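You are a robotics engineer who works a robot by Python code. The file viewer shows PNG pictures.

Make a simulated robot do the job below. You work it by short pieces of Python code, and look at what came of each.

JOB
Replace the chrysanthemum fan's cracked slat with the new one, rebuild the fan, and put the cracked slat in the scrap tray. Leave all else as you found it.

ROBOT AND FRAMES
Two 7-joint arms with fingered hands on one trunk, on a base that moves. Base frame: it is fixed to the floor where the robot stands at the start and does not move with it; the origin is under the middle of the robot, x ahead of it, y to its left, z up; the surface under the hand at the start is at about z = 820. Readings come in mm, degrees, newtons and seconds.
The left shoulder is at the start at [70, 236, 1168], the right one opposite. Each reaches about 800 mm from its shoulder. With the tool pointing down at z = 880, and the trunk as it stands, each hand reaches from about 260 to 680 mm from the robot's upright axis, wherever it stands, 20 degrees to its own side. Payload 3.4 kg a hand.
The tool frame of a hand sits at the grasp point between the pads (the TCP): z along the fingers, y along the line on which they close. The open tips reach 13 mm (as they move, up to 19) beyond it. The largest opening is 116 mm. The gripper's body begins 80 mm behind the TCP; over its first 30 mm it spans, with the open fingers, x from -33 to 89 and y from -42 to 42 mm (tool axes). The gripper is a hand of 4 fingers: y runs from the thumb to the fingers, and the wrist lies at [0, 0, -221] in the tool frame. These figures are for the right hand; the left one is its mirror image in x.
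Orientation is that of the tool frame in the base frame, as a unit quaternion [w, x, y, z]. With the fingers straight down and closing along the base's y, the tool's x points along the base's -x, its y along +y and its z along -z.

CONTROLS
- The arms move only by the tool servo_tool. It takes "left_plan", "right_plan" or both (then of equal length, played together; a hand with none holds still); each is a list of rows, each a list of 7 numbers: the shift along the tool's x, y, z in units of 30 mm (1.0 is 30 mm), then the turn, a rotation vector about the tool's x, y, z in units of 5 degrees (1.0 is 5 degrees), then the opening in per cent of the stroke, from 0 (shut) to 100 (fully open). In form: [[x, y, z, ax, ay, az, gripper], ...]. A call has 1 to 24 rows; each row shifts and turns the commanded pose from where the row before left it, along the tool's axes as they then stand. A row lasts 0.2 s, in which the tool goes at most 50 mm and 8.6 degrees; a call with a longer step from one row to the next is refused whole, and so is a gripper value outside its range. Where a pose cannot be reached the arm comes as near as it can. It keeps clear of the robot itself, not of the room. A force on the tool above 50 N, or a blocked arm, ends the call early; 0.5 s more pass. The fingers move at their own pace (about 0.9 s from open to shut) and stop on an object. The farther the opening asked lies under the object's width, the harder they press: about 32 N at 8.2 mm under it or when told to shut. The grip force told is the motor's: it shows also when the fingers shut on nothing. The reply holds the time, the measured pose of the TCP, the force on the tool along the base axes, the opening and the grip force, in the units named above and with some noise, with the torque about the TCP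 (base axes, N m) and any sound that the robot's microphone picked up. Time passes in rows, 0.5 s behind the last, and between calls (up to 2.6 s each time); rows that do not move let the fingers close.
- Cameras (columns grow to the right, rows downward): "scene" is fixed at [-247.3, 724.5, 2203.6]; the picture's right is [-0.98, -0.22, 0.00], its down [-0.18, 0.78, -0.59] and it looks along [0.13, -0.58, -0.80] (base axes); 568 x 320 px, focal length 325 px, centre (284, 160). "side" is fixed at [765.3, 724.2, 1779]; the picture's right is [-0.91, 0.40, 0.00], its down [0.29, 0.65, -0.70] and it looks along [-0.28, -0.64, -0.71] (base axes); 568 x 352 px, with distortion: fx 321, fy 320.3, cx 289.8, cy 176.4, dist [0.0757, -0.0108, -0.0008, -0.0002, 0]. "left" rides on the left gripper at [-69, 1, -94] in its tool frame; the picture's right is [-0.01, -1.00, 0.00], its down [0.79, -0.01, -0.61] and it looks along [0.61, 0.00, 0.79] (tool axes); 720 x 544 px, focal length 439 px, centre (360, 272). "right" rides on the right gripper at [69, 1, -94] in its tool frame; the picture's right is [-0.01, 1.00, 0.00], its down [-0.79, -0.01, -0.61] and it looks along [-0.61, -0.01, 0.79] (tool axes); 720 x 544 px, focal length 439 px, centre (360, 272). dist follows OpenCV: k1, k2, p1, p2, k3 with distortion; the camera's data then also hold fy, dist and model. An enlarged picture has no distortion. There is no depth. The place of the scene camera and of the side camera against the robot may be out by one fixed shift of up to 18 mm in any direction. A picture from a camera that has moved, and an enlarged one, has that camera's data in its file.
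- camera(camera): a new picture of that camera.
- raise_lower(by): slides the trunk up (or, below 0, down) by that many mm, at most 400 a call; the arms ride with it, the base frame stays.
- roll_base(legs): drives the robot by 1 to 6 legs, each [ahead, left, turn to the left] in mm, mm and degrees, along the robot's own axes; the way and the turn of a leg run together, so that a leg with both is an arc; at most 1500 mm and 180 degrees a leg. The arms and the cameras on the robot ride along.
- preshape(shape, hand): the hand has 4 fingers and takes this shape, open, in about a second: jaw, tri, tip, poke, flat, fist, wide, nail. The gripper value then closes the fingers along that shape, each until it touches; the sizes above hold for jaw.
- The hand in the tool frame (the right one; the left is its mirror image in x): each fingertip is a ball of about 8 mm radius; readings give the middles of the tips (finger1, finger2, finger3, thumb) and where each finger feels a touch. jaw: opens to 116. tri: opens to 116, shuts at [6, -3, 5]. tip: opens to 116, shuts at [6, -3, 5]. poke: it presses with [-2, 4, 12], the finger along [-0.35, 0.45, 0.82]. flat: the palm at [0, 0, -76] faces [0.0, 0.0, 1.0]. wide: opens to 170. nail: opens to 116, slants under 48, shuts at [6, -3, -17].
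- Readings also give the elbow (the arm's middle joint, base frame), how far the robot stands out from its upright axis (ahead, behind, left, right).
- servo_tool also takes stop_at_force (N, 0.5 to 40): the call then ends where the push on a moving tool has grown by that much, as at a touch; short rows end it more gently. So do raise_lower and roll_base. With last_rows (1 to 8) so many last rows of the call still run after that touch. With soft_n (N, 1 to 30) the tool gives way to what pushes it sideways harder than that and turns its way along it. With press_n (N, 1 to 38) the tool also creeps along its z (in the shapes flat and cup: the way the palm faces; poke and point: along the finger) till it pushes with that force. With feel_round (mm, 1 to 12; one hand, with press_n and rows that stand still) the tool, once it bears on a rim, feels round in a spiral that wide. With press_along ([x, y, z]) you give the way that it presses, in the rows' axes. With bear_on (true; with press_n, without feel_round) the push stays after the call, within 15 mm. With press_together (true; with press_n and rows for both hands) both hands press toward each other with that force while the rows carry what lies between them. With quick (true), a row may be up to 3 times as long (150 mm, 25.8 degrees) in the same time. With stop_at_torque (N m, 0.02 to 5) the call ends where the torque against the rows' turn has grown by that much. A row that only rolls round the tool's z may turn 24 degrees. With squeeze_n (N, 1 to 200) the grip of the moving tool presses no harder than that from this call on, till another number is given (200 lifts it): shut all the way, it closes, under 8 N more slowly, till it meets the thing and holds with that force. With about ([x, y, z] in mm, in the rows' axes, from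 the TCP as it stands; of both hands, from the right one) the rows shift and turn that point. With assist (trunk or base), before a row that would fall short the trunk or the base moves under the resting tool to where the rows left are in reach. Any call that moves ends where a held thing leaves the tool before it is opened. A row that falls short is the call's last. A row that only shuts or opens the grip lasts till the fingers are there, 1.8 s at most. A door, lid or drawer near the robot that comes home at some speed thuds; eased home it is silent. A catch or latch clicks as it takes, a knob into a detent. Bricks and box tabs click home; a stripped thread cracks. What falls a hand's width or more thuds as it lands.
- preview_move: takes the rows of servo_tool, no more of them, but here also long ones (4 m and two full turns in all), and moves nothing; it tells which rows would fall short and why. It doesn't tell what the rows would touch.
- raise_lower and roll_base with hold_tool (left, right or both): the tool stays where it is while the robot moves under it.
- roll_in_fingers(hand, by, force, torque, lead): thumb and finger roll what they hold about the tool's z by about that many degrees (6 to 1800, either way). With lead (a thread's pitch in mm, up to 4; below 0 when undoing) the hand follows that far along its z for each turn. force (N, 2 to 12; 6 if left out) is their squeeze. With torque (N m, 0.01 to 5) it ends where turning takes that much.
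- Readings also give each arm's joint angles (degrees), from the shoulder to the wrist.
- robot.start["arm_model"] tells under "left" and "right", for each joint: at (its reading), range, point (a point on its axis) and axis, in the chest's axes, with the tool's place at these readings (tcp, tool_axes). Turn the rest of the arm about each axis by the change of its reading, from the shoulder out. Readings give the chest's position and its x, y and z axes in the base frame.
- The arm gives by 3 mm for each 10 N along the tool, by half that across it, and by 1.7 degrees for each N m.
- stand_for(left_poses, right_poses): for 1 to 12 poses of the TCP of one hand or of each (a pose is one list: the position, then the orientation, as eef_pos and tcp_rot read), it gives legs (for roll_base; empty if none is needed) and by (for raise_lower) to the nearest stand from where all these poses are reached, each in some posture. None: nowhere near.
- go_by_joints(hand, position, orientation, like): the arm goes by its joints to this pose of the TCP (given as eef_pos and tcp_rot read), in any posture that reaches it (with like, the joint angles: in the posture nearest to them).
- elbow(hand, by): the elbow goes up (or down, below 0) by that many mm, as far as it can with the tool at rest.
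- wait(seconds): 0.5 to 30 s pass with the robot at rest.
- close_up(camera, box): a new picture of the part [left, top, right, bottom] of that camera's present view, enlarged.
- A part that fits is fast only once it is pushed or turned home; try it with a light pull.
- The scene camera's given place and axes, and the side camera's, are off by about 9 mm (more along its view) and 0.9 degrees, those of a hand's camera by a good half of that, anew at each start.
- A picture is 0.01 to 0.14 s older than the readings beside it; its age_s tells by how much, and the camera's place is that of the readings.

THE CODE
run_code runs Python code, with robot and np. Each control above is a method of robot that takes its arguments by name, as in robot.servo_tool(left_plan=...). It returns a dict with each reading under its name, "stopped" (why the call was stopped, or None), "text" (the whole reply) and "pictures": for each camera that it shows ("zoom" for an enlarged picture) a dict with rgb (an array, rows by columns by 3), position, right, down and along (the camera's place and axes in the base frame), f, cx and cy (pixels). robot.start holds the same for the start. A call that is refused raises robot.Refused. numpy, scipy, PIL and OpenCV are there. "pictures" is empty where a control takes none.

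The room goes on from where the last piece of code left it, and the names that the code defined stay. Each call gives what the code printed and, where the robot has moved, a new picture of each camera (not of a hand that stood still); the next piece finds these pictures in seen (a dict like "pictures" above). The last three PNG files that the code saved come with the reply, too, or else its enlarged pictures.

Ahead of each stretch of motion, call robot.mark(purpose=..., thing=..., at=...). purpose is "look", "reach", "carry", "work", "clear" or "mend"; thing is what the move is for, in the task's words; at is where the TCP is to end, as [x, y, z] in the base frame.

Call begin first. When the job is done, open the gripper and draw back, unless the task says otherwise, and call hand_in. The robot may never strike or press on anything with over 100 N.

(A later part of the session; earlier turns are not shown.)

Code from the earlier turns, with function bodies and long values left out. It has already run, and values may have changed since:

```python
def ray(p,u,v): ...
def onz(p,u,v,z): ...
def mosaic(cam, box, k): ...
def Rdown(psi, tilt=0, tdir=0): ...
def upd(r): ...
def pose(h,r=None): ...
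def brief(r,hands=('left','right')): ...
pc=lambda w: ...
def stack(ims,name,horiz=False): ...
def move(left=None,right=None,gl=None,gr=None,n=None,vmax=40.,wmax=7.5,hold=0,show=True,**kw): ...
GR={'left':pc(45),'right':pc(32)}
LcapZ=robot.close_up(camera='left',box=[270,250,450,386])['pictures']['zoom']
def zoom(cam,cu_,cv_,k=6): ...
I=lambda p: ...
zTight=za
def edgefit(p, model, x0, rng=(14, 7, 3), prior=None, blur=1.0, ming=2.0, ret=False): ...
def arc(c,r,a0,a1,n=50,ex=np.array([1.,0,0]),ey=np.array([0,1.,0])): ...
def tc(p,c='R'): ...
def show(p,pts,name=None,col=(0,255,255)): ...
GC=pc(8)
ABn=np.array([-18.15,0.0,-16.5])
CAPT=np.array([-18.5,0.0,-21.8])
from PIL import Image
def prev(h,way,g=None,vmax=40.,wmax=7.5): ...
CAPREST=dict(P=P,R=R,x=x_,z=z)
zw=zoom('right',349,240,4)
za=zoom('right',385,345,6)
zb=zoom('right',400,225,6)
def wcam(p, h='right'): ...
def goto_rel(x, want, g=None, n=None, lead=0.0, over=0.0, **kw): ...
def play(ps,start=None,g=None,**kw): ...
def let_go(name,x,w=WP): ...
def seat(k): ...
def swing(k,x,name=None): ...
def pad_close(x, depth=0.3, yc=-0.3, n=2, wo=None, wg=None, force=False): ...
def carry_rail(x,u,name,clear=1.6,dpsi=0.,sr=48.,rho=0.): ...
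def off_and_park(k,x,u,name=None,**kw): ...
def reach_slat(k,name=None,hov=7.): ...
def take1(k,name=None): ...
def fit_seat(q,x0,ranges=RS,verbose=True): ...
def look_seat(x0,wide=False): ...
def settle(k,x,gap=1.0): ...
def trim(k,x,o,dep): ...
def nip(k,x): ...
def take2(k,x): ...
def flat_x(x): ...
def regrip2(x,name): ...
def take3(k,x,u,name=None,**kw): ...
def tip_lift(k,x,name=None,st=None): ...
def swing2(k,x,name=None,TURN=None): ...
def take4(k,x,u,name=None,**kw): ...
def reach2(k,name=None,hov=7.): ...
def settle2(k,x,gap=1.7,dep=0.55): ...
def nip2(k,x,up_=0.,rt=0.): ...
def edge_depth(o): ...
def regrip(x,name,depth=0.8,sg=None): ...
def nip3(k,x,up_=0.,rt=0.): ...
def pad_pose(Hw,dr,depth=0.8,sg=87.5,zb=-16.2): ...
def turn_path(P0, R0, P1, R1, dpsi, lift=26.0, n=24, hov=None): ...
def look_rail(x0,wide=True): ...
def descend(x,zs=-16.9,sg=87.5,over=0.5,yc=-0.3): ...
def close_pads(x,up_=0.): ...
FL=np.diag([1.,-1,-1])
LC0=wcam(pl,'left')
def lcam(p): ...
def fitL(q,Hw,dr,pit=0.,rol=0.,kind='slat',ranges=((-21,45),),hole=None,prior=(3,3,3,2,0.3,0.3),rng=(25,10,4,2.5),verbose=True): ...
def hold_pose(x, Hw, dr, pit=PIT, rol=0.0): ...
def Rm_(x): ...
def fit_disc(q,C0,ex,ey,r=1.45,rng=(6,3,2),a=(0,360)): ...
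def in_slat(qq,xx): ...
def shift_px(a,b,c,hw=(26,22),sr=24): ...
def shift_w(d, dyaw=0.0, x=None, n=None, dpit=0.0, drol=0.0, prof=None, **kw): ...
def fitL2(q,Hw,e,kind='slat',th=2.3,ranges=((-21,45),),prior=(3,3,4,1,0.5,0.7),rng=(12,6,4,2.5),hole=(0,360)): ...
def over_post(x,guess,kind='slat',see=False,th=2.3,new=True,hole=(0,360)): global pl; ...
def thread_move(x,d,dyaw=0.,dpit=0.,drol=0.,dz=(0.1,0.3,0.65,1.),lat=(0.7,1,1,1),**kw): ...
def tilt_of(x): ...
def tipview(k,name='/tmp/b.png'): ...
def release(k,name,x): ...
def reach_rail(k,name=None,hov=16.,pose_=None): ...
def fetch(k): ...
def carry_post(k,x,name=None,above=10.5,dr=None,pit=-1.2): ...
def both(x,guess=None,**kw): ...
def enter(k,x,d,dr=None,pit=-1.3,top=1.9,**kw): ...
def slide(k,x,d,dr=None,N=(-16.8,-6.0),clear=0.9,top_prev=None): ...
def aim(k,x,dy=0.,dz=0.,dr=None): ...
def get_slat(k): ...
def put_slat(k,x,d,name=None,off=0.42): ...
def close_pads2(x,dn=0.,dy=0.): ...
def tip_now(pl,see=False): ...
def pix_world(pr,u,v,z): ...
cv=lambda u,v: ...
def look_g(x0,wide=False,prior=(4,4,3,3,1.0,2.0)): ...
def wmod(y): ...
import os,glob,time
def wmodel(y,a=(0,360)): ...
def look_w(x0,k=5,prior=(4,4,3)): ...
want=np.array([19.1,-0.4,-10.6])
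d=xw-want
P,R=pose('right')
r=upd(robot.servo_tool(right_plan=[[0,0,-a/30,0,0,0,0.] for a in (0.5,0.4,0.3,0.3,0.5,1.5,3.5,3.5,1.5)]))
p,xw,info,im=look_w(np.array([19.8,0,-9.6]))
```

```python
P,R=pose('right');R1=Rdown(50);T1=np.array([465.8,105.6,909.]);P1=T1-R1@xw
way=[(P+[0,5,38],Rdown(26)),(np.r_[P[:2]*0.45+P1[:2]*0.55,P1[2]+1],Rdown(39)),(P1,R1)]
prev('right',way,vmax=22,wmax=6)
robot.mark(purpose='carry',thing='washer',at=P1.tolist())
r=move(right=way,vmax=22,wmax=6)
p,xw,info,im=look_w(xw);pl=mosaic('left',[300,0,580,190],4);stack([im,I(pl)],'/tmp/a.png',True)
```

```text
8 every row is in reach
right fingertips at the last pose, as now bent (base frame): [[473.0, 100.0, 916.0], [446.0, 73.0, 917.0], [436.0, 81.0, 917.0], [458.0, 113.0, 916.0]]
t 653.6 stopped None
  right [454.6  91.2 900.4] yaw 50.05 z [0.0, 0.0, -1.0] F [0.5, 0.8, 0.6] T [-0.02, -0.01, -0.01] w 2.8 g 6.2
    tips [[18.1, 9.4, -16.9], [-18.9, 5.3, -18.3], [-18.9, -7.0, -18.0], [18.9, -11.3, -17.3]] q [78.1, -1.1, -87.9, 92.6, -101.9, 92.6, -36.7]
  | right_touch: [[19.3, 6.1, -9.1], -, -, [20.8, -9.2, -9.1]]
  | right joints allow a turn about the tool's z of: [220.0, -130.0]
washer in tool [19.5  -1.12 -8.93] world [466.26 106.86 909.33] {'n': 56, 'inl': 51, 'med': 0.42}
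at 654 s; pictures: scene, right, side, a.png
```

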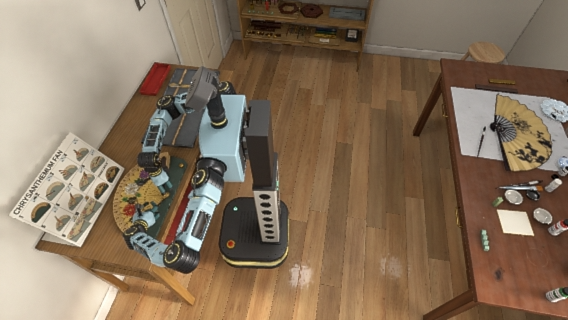

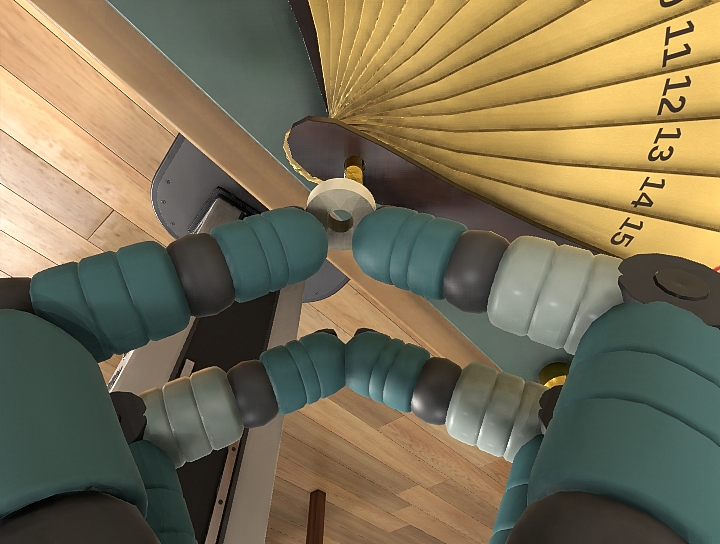

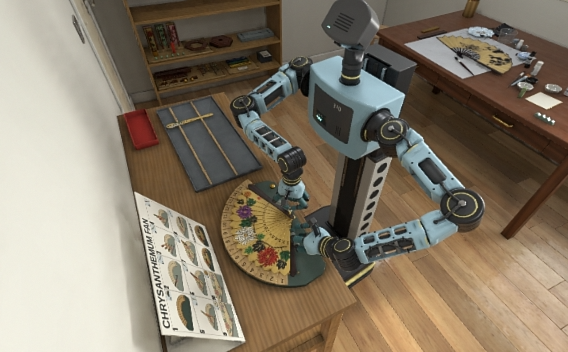

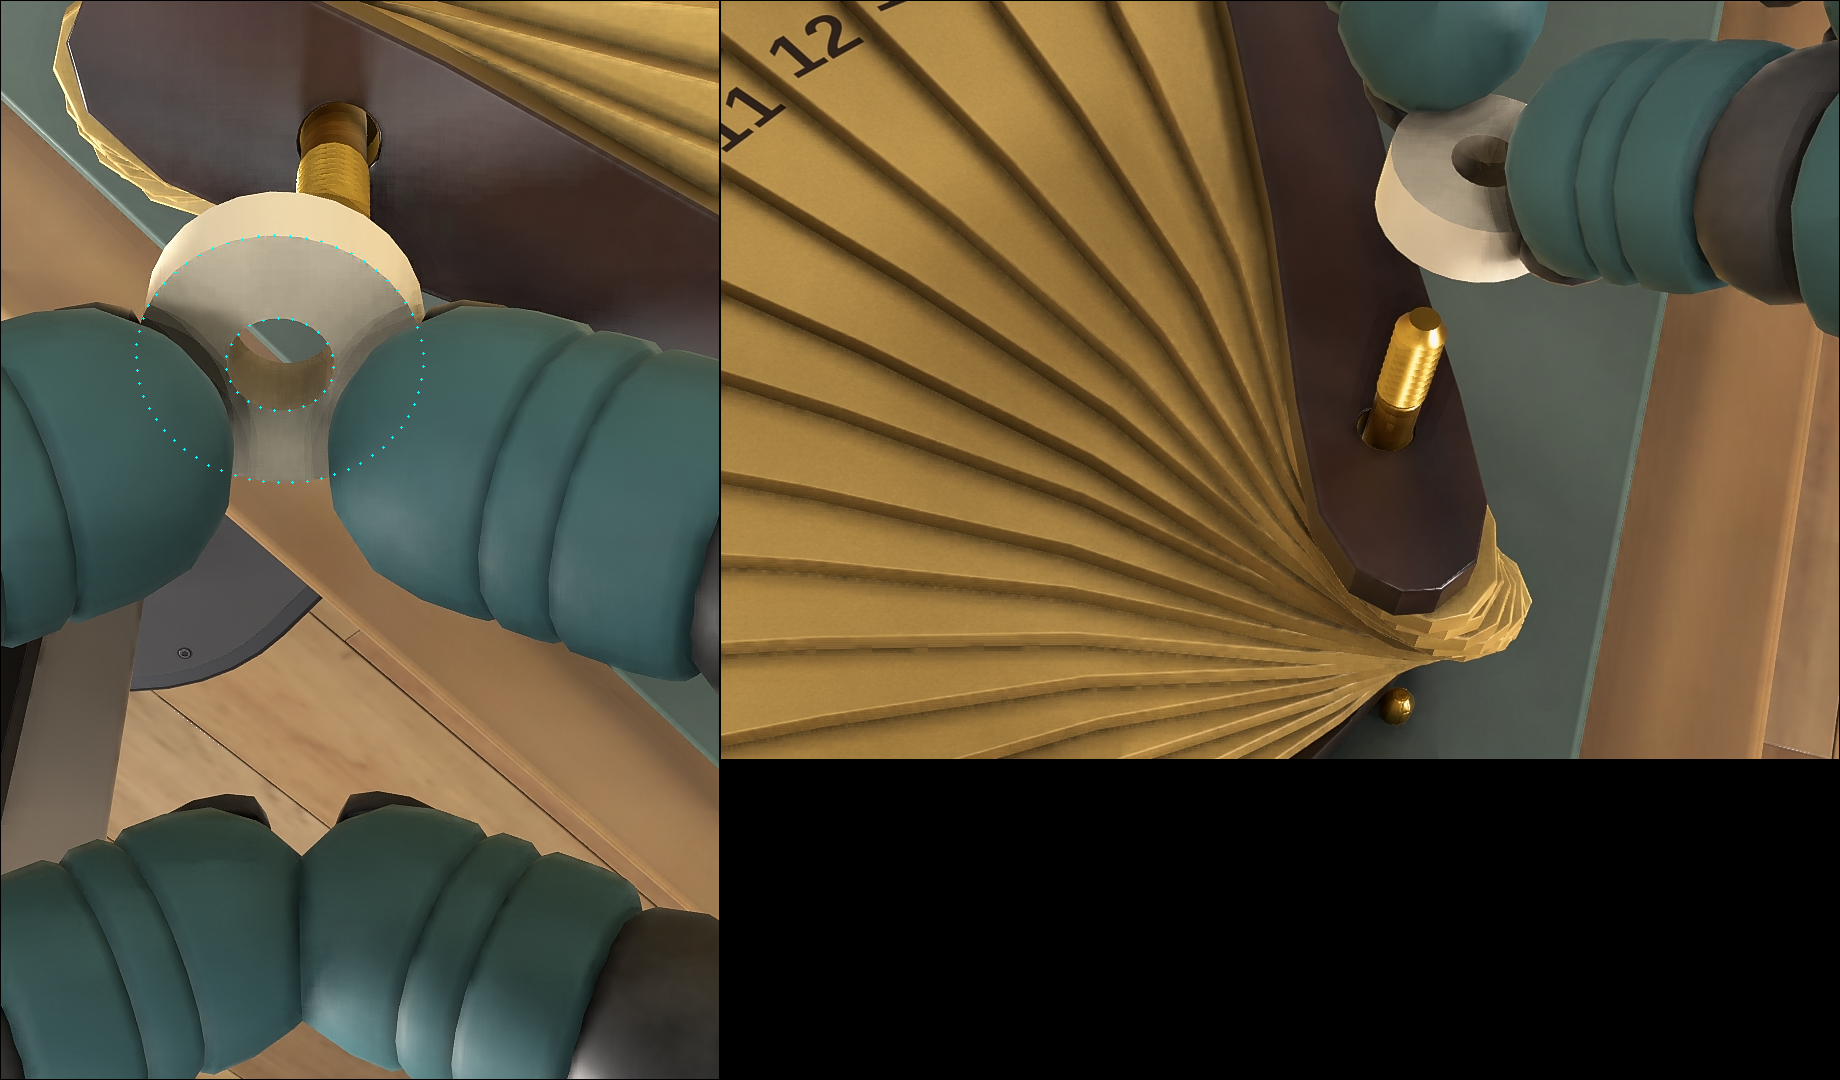

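```python
def wtop_model(y,a=(0,360),ah=(0,360),s=1):
    A=arc(y,8.,a[0],a[1],50);B=arc(y,3.,ah[0],ah[1],24);return np.vstack([A[0],B[0]]),np.vstack([A[1],B[1]])
def Lup(p):
    q=dict(p)
    for k in ('position','right','down','along'): q[k]=np.array(LC0[k])
    return q
qL=Lup(pl);TL,s,c=tip_now(pl,True);TL=FL@TL;print('tip L',TL,s,c)
c0=onz(qL,1485-720,162,909.);print(c0)
def wL(y):
    A=arc(y,8.,-50,95,40);B=arc(y,3.,-130,110,24);C=arc(np.array(y)-[0,0,5.5],8.,5,110,30);return np.vstack([A[0],B[0],C[0]]),np.vstack([A[1],B[1],C[1]])
WL,info=edgefit(qL,wL,c0,rng=(14,7,3),prior=(4,4,4));print('washer L',WL,info,'tip minus washer',TL-WL)
imL=show(qL,[wL(WL)[0],arc(TL,1.45,0,360,16)[0]])
# right camera: post silhouette
qW=wcam(p);P,R=pose('right');WR=P+R@xw
def post_model(q,z0,z1,r=2.35):
    def m(y):
        c=np.array([y[0],y[1],0]);v=c-np.array(q['position']);v[2]=0;v/=np.linalg.norm(v);n=np.array([-v[1],v[0],0])
        zs=np.linspace(z0,z1,14)[:,None]*[0,0,1]
        return np.vstack([c+zs+r*n,c+zs-r*n]),np.tile([0,0,1.],(28,1))
    return m
g0=onz(qW,340,138,874.);print('hole guess',g0)
gh,info=edgefit(qW,lambda y:arc(y,3.,50-120,50+120,40),g0,rng=(8,4,2.5),prior=(3,3,3));print('guard hole',gh,info)
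pm=post_model(qW,876,882);pp,info=edgefit(qW,pm,gh[:2],rng=(10,5,3),prior=(2,2));print('post R',pp,info,'minus washer',pp-WR[:2],'tool y',(np.r_[pp-WR[:2],0]@R).round(2))
imR=show(qW,[pm(pp)[0],arc(gh,3,0,360,24)[0]])
stack([imR.crop((100,0,600,500)).resize((1000,1000)),imL.crop((560,40,960,540)).resize((800,1000))],'/tmp/a.png',True)
```

```text
tip L [467.7   98.59 888.23] [-0.2   1.92] 0.9080751538276672
[467.08 102.75 909.  ]
washer L [467.03  99.91 906.96] {'n': 92, 'inl': 64, 'med': 0.81} tip minus washer [  0.67  -1.32 -18.73]
hole guess [467.25 102.98 874.  ]
guard hole [467.07 103.   874.44] {'n': 40, 'inl': 33, 'med': 0.22}
post R [467.84 104.38] {'n': 28, 'inl': 24, 'med': 0.65} minus washer [ 1.58 -2.49] tool y [-0.89  2.81  0.  ]
at 654 s; pictures: a.png
```

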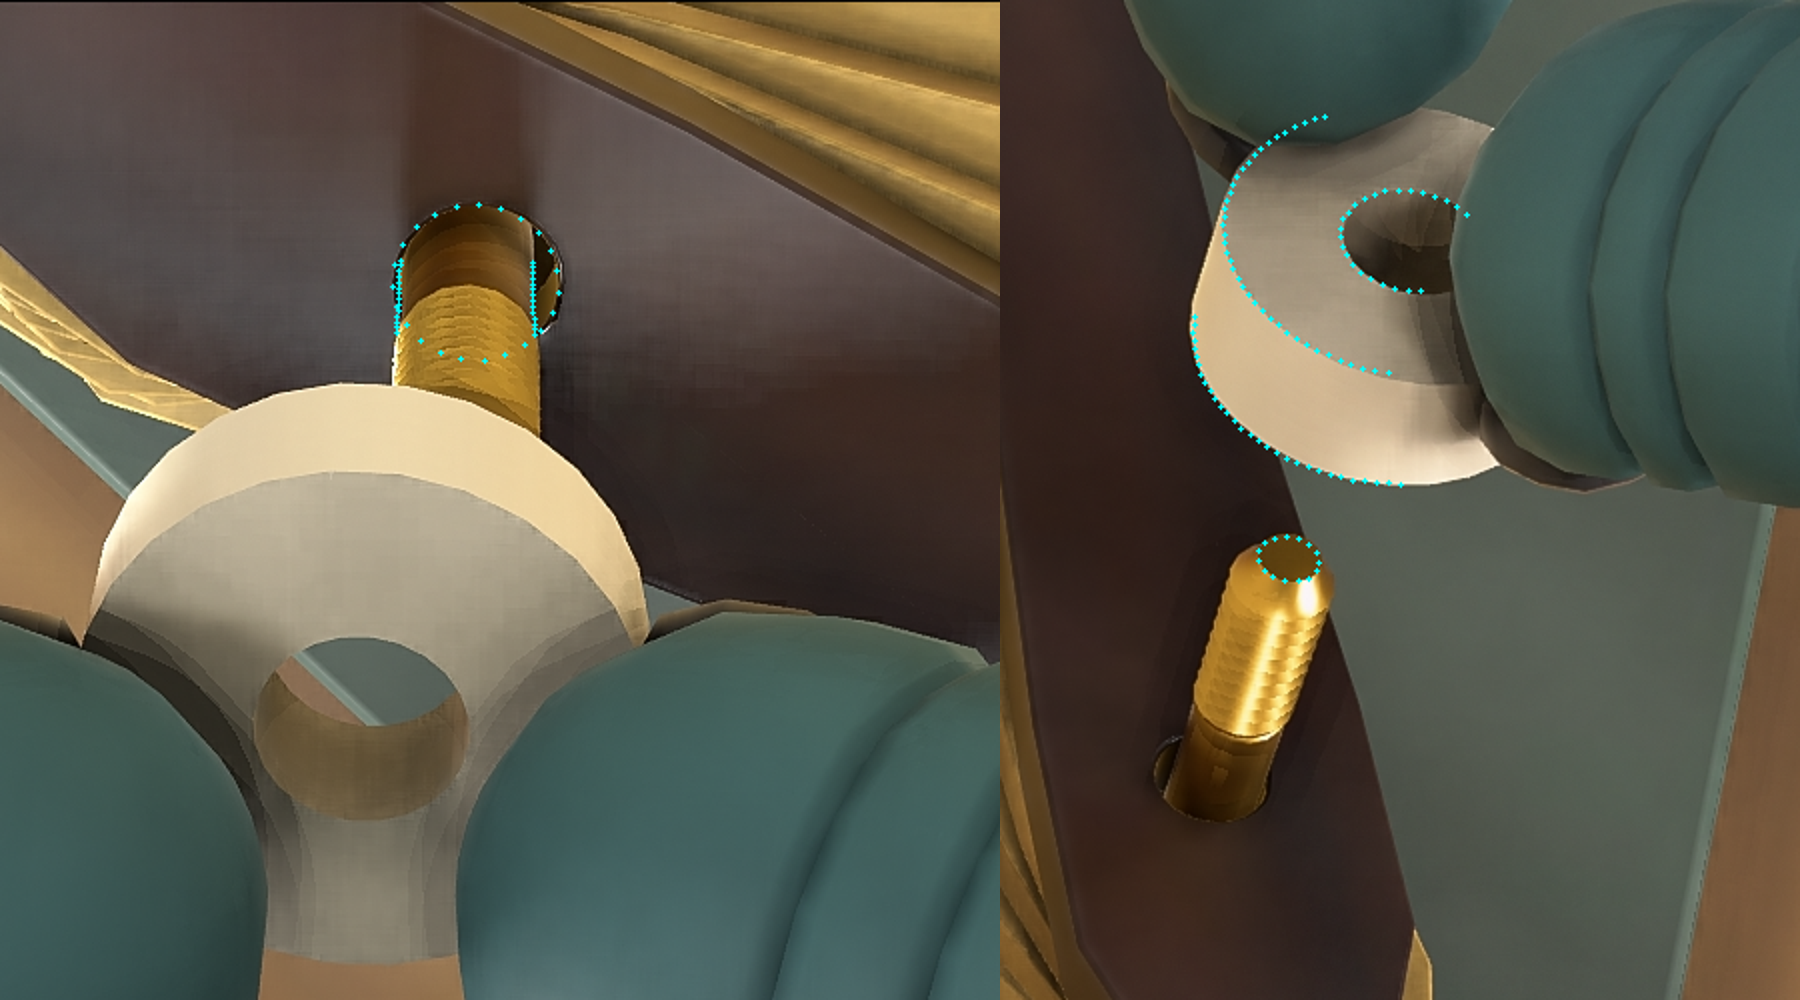

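```python
P,R=pose('right');d=np.array([0.6,-3.5,-12.3])
robot.mark(purpose='carry',thing='washer onto the post',at=(P+d).tolist())
prof=[(0.45,0.25),(0.85,0.55),(1,0.8),(1,0.94),(1,1)]
r=play([(R.T@np.r_[d[:2]*a,d[2]*b],np.eye(3)) for a,b in prof]);brief(r,('right',))
def w_over(xw):
    global pl
    p,xw,info,im=look_w(xw,prior=(2,2,1));pl=mosaic('left',[300,0,580,190],4);qL=Lup(pl);P,R=pose('right');WR=P+R@xw
    T_,s,c=tip_now(pl,False);T_=FL@T_;print('tip L',T_,s,c)
    WL,info=edgefit(qL,wL,WR+WOFF,rng=(20,10,5,3),prior=(4,4,2));print('washer L',WL,info,'tip minus washer',T_-WL)
    return p,xw,WL,im,show(qL,[wL(WL)[0],arc(T_,1.45,0,360,16)[0]])
WOFF=np.array([467.03,102.1,908.8])-np.array([466.26,106.86,909.33])
p,xw,WL,im,imL=w_over(xw)
stack([im.crop((50,0,550,500)).resize((900,900)),imL.crop((520,100,920,550)).resize((800,900))],'/tmp/a.png',True)
```

```text
t 655.0 stopped None
  right [454.5  87.4 886.5] yaw 50.16 z [0.003, -0.001, -1.0] F [-0.5, 0.6, -0.3] T [-0.01, 0.05, 0.0] w 2.8 g 6.5
    tips [[18.1, 9.4, -16.9], [-18.9, 5.3, -18.3], [-18.9, -7.0, -18.0], [18.2, -11.4, -16.5]] q [77.1, -0.5, -89.4, 93.1, -103.2, 91.4, -36.5]
  | right_touch: [[19.5, 5.9, -8.3], -, -, [21.4, -8.7, -9.2]]
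  | right joints allow a turn about the tool's z of: [220.0, -130.0]
washer in tool [19.45 -1.13 -8.83] world [466.07 103.07 895.35] {'n': 55, 'inl': 49, 'med': 0.43}
tip L [467.79  98.46 888.23] [-0.91  0.73] 0.8948129415512085
washer L [466.81  97.19 894.06] {'n': 91, 'inl': 66, 'med': 0.65} tip minus washer [ 0.98  1.27 -5.83]
at 655 s; pictures: scene, right, side, a.png
```

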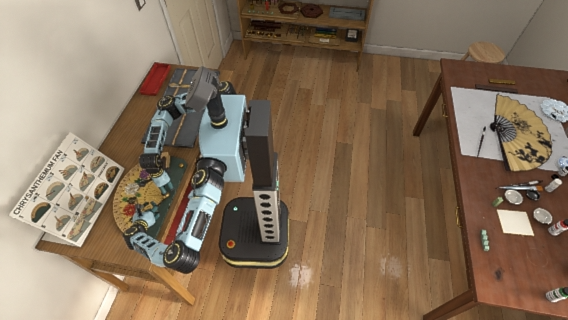

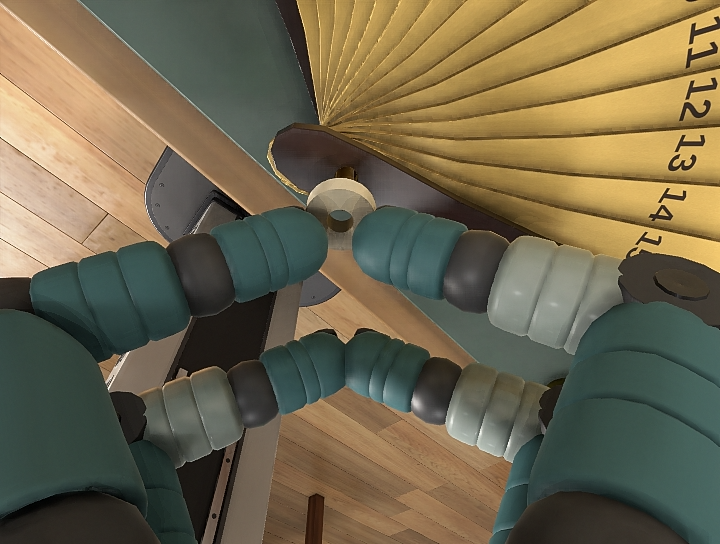

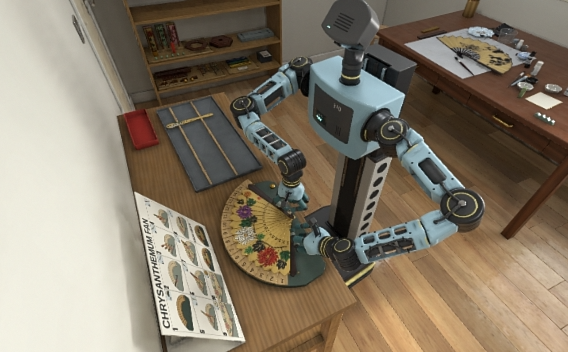

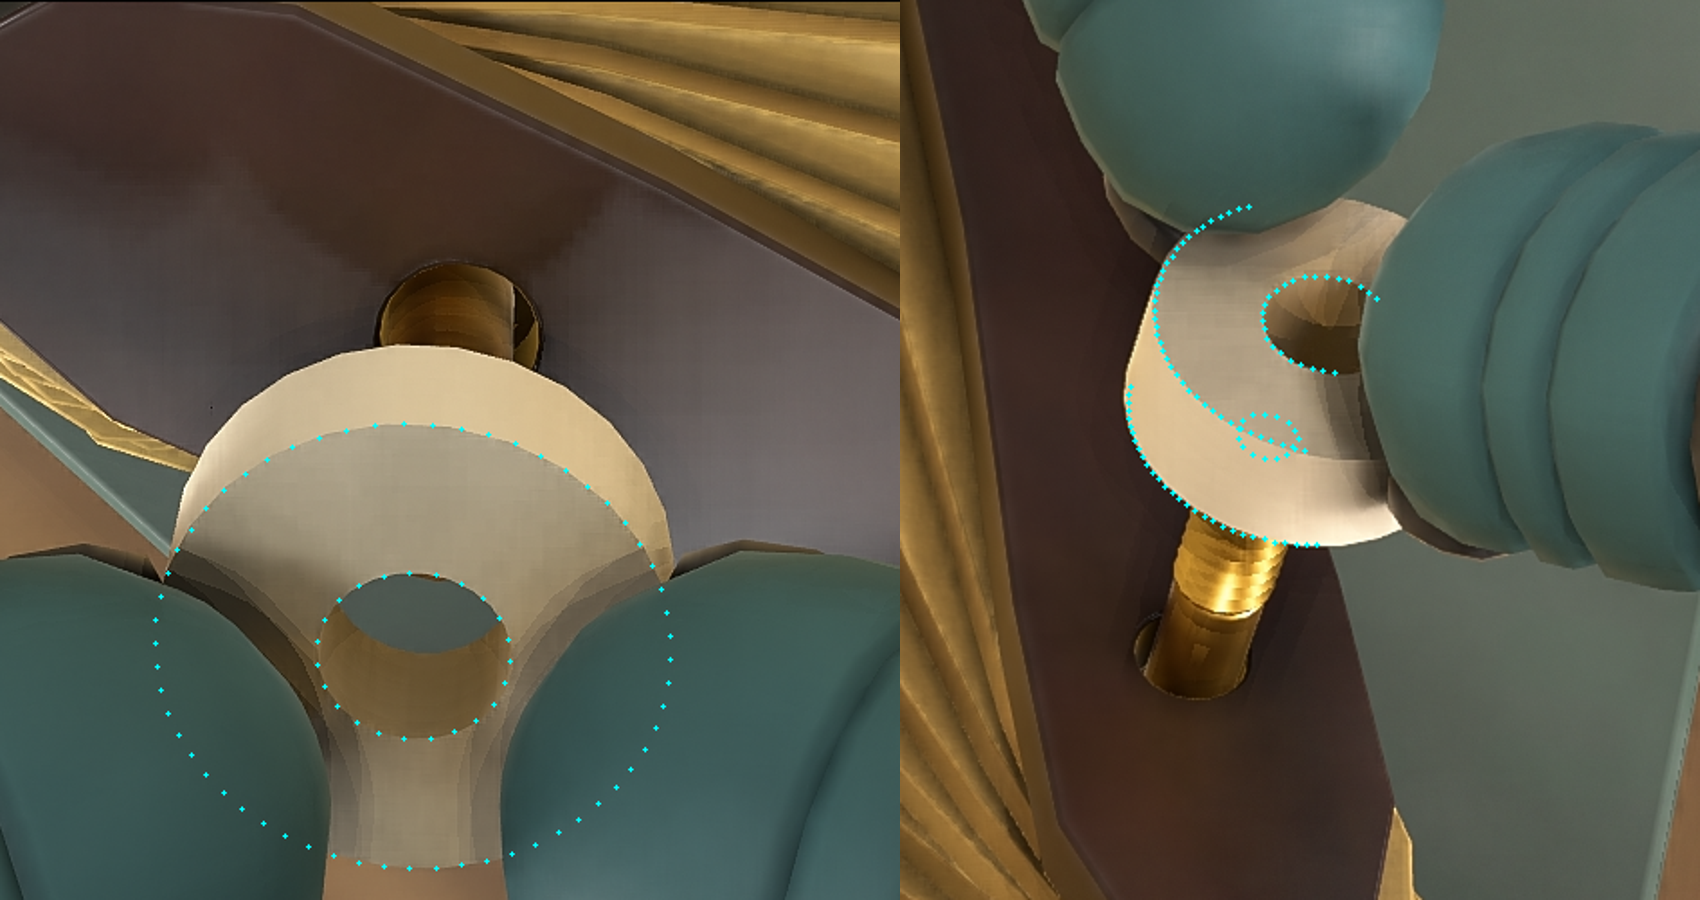

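```python
qW=wcam(p);P,R=pose('right');WR=P+R@xw
g0=onz(qW,460/1.8+50,335/1.8,874.4)
gh,info=edgefit(qW,lambda y:arc(y,3.,50-100,50+100,40),g0,rng=(6,4,2.5),prior=(3,3,1));print('guard hole',gh,info,gh-WR)
a=onz(qW,381/1.8+50,325/1.8,875.);b=onz(qW,514/1.8+50,325/1.8,875.);print('post sides',(a-WR)@R,(b-WR)@R,((a+b)/2-WR)@R)
t_=onz(qW,428/1.8+50,580/1.8,889.);print('tip far edge',(t_-WR)@R)
z=zoom('right',341,212,6);I(z).resize((1080,816)).save('/tmp/a.png')
```

```text
guard hole [465.68 101.09 869.28] {'n': 39, 'inl': 33, 'med': 0.33} [ -0.39  -1.98 -26.07]
post sides [ 1.52 -1.69 20.35] [ 1.44  3.07 20.36] [ 1.48  0.69 20.35]
tip far edge [-0.91  0.25  6.35]
at 655 s; pictures: a.png
```

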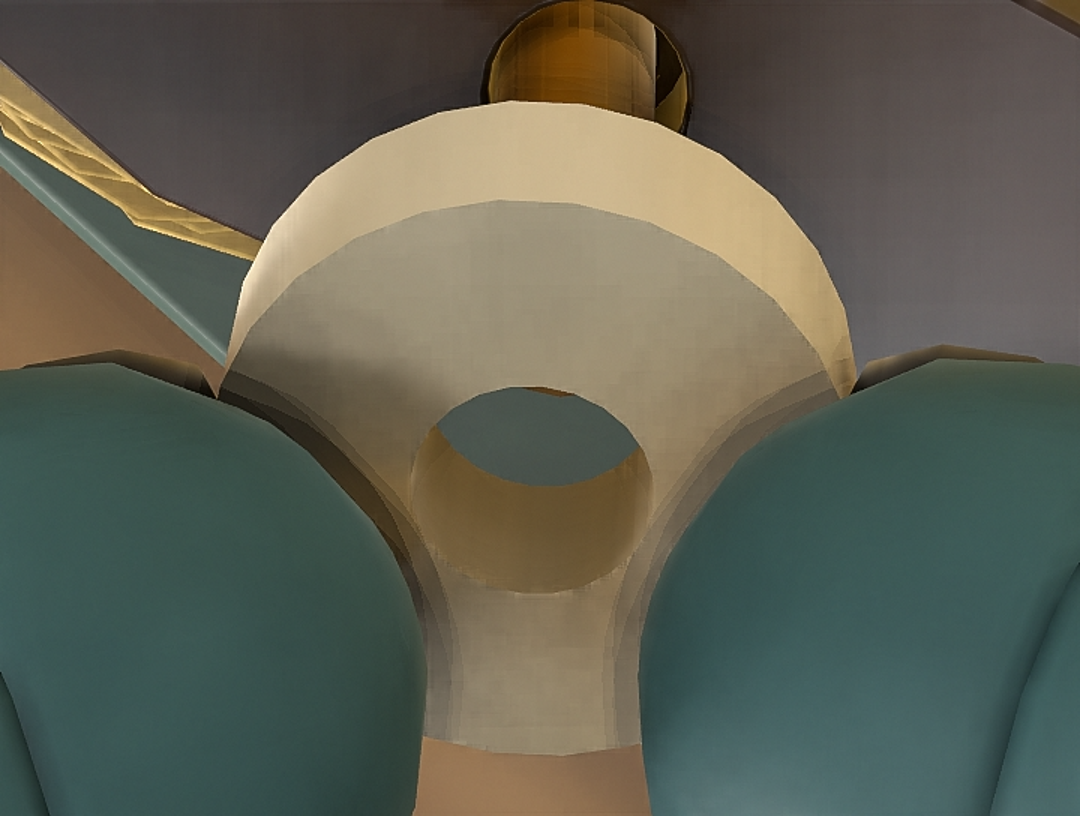

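```python
P,R=pose('right');d=np.array([0.95,0.15,-5.])
robot.mark(purpose='carry',thing='washer onto the post',at=(P+d).tolist())
prof=[(0.8,0.02),(1,0.15),(1,0.45),(1,0.78),(1,1)]
r=play([(R.T@np.r_[d[:2]*a,d[2]*b],np.eye(3)) for a,b in prof]);brief(r,('right',))
WOFF=WL-WR
p,xw,WL,im,imL=w_over(xw)
stack([im.crop((50,0,550,500)).resize((900,900)),imL.crop((520,100,920,550)).resize((800,900))],'/tmp/a.png',True)
```

```text
t 656.2 stopped None
  right [456.   87.7 882.2] yaw 50.16 z [0.003, -0.001, -1.0] F [0.6, 0.1, 0.4] T [0.01, 0.01, -0.01] w 2.8 g 6.1
    tips [[18.1, 9.4, -16.9], [-18.9, 5.3, -18.3], [-18.9, -7.0, -18.0], [18.2, -11.4, -16.5]] q [76.7, -0.7, -89.8, 92.6, -103.5, 90.9, -36.8]
  | right_touch: [[19.6, 5.5, -9.2], -, -, [21.2, -8.7, -8.7]]
  | right joints allow a turn about the tool's z of: [220.0, -130.0]
washer in tool [19.49 -1.12 -8.92] world [467.61 103.39 891.14] {'n': 54, 'inl': 49, 'med': 0.44}
tip L [467.79  98.46 888.23] [-0.91  0.73] 0.6926601529121399
washer L [467.54  98.39 889.42] {'n': 90, 'inl': 68, 'med': 0.64} tip minus washer [ 0.26  0.07 -1.19]
at 656 s; pictures: scene, right, side, a.png
```

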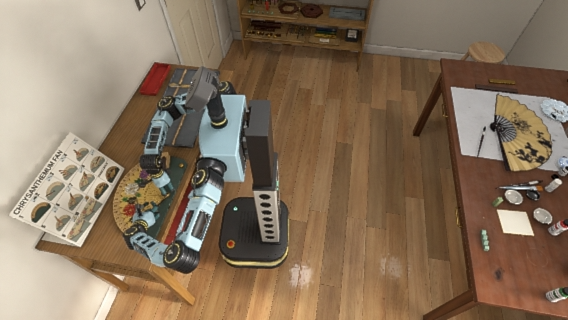

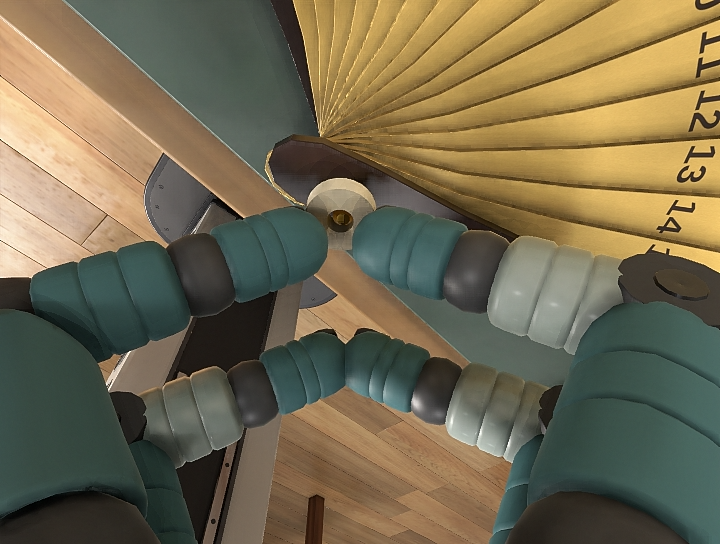

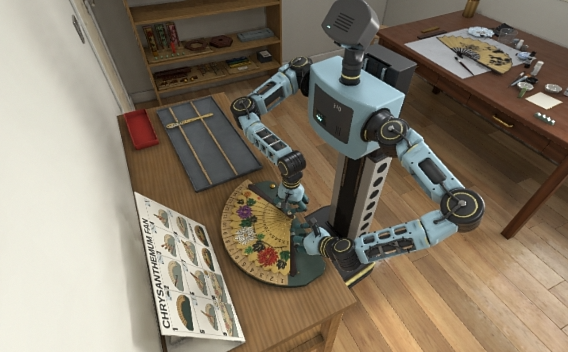

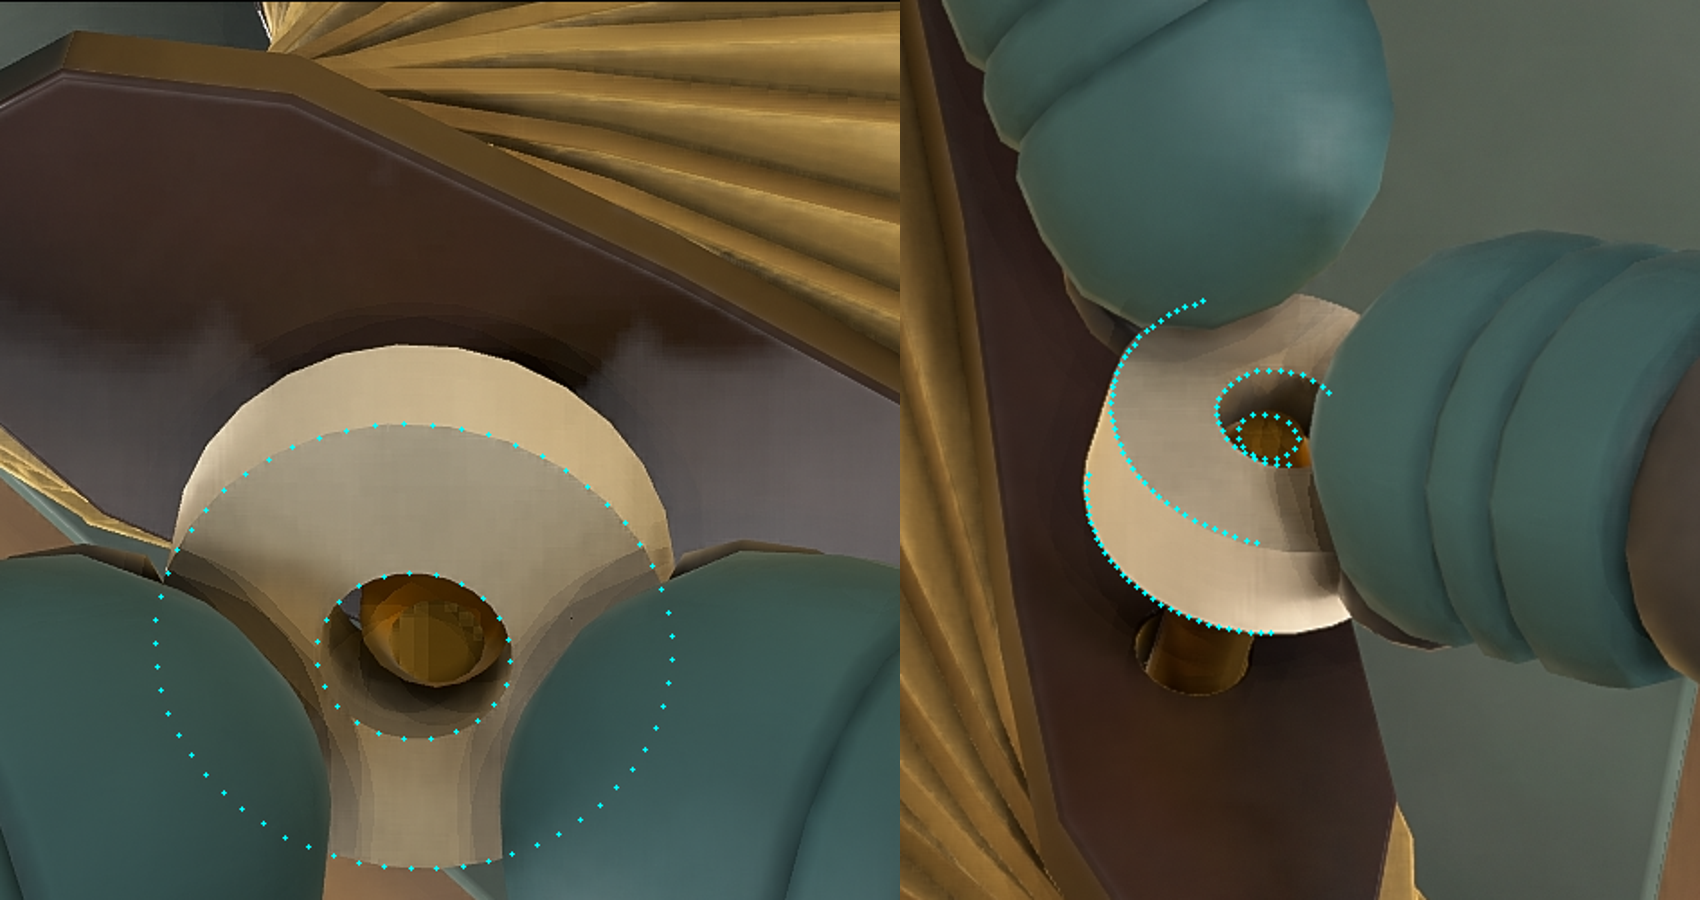

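```python
P,R=pose('right');d=np.array([0,0,-9.3])+R[:,1]*0.4
robot.mark(purpose='carry',thing='washer down the post',at=(P+d).tolist())
prof=[(0.6,0.18),(1,0.45),(1,0.7),(1,0.88),(1,1)]
r=play([(R.T@np.r_[d[:2]*a,d[2]*b],np.eye(3)) for a,b in prof]);brief(r,('right',))
z_a=zoom('right',341,212,4)
if r['stopped'] is None and abs(r['right_wrist_force'][2])<4:
    robot.mark(purpose='clear',thing='washer',at=(P+d).tolist())
    r=upd(robot.servo_tool(right_plan=[[0]*6+[pc(28)]]));GR['right']=pc(28);brief(r,('right',))
z_b=zoom('right',341,212,4);pl=mosaic('left',[300,0,580,190],4)
stack([I(z_a),I(z_b),I(pl).crop((500,100,900,644))],'/tmp/a.png',True)
```

```text
t 657.5 stopped None
  right [456.5  87.3 871.9] yaw 50.16 z [0.004, 0.002, -1.0] F [0.4, -0.6, 0.0] T [0.01, -0.01, 0.02] w 2.8 g 6.1
    tips [[18.1, 9.4, -16.9], [-18.9, 5.3, -18.3], [-18.9, -7.0, -18.0], [18.2, -11.4, -16.5]] q [76.0, -0.7, -90.7, 92.1, -104.3, 89.9, -37.0]
  | right_touch: [[19.9, 5.8, -8.5], -, -, [21.5, -8.7, -8.0]]
  | right joints allow a turn about the tool's z of: [220.0, -130.0]
t 658.6 stopped None
  right [456.4  87.3 871.9] yaw 50.16 z [0.004, 0.002, -1.0] F [-0.2, -0.1, 0.4] T [0.0, 0.06, -0.03] w 27.5 g 0.1
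    tips [[19.4, 21.8, -16.4], [-18.8, 21.7, -17.8], [-19.4, -22.1, -18.5], [18.9, -21.8, -16.8]] q [76.0, -0.7, -90.7, 92.1, -104.3, 89.9, -37.0]
  | left_mean force: [-0.08, -0.03, 0.03]
  | right_mean force: [0.01, -0.1, 0.05]
  | right joints allow a turn about the tool's z of: [220.0, -130.0]
at 659 s; pictures: scene, right, side, a.png
```

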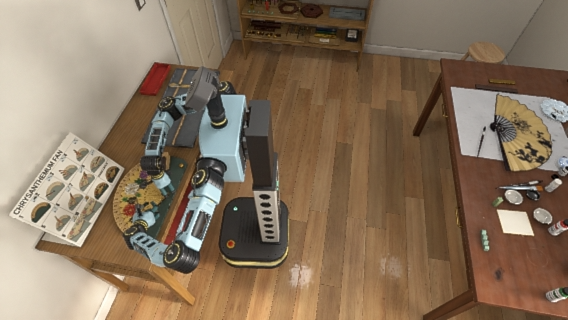

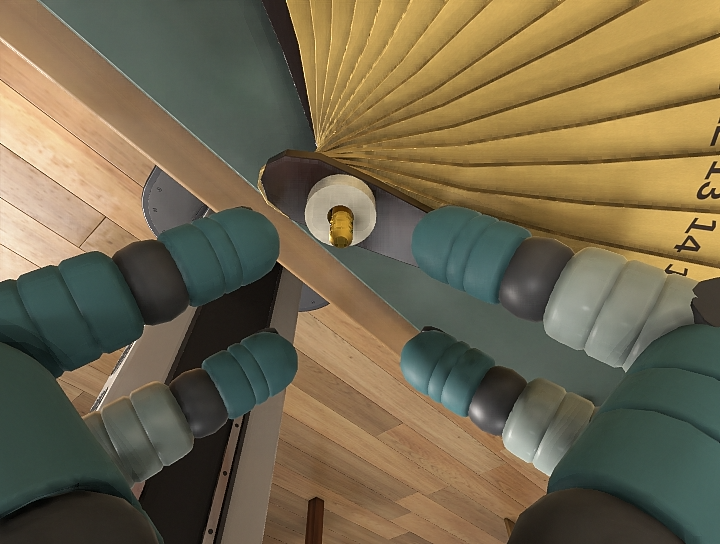

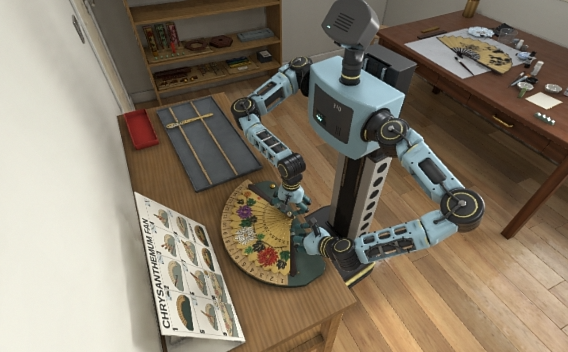

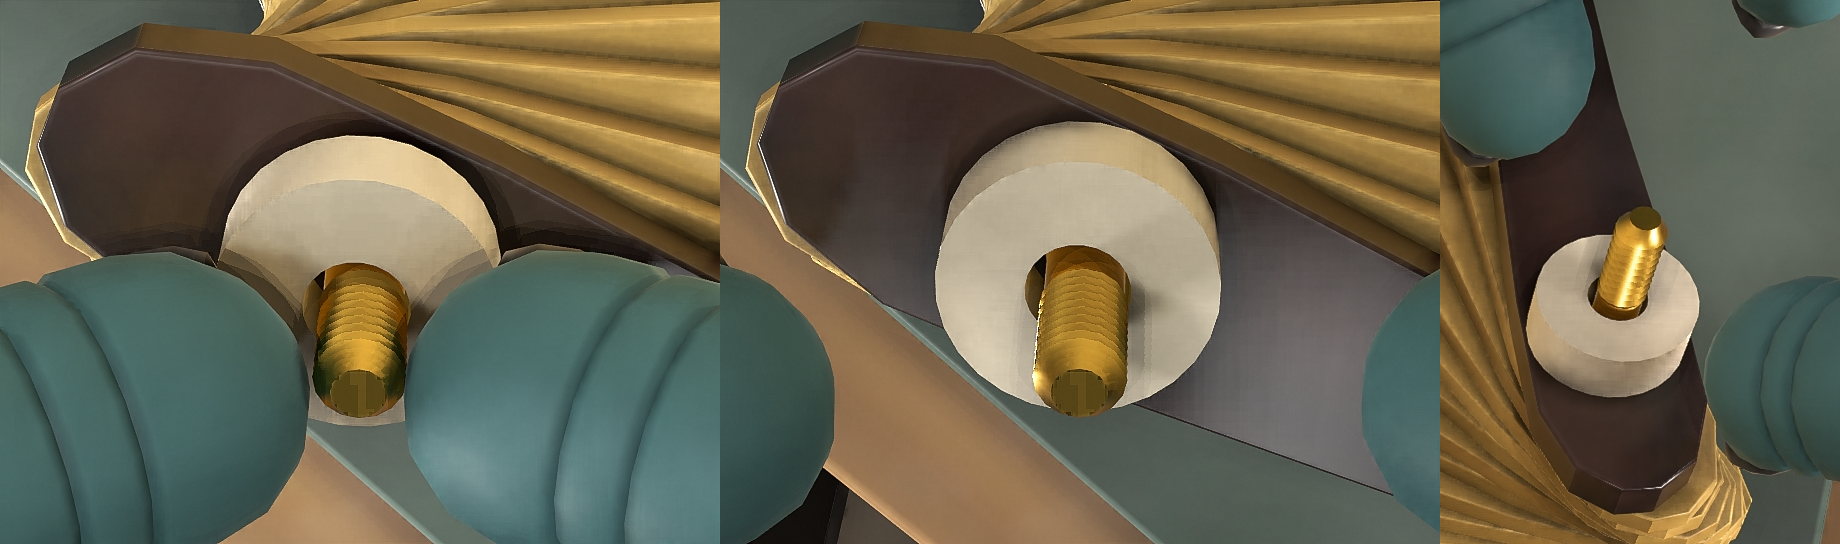

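```python
q=tc(z_b);P,R=pose('right')
xw2,info=edgefit(q,lambda y:wtop_model(y,(-150,150),(-80,80)),[19.5,-1.1,-7.5],rng=(12,6,3),prior=(4,4,4));print('washer',xw2,P+R@xw2,info)
o,d_=ray(q,1078-720,392);t=(xw2[0]-o[0])/d_[0];tipT=o+t*d_;print('tip in tool',tipT,P+R@tipT,'above washer',xw2[2]-tipT[2])
POSTR=P+R@tipT;WTOP=(P+R@xw2)[2]
ims=[I(v).resize((600,453)) for v in (zTight,CAPREST['z'],LcapZ,zw,zb,za)]
stack([stack_ for stack_ in ims[:3]],'/tmp/t1.png',True);stack(ims[3:],'/tmp/t2.png',True)
stack([Image.open('/tmp/t1.png'),Image.open('/tmp/t2.png')],'/tmp/a.png')
os.remove('/tmp/t1.png');os.remove('/tmp/t2.png')
print(GC,CAPT,ABn)
```

```text
washer [20.1  -1.   -8.13] [468.48 103.37 880.1 ] {'n': 74, 'inl': 73, 'med': 0.31}
tip in tool [ 20.1   -0.74 -18.07] [468.65 103.18 890.04] above washer 9.941348388784313
6.896551724137931 [-18.5   0.  -21.8] [-18.15   0.   -16.5 ]
at 659 s; pictures: a.png
```

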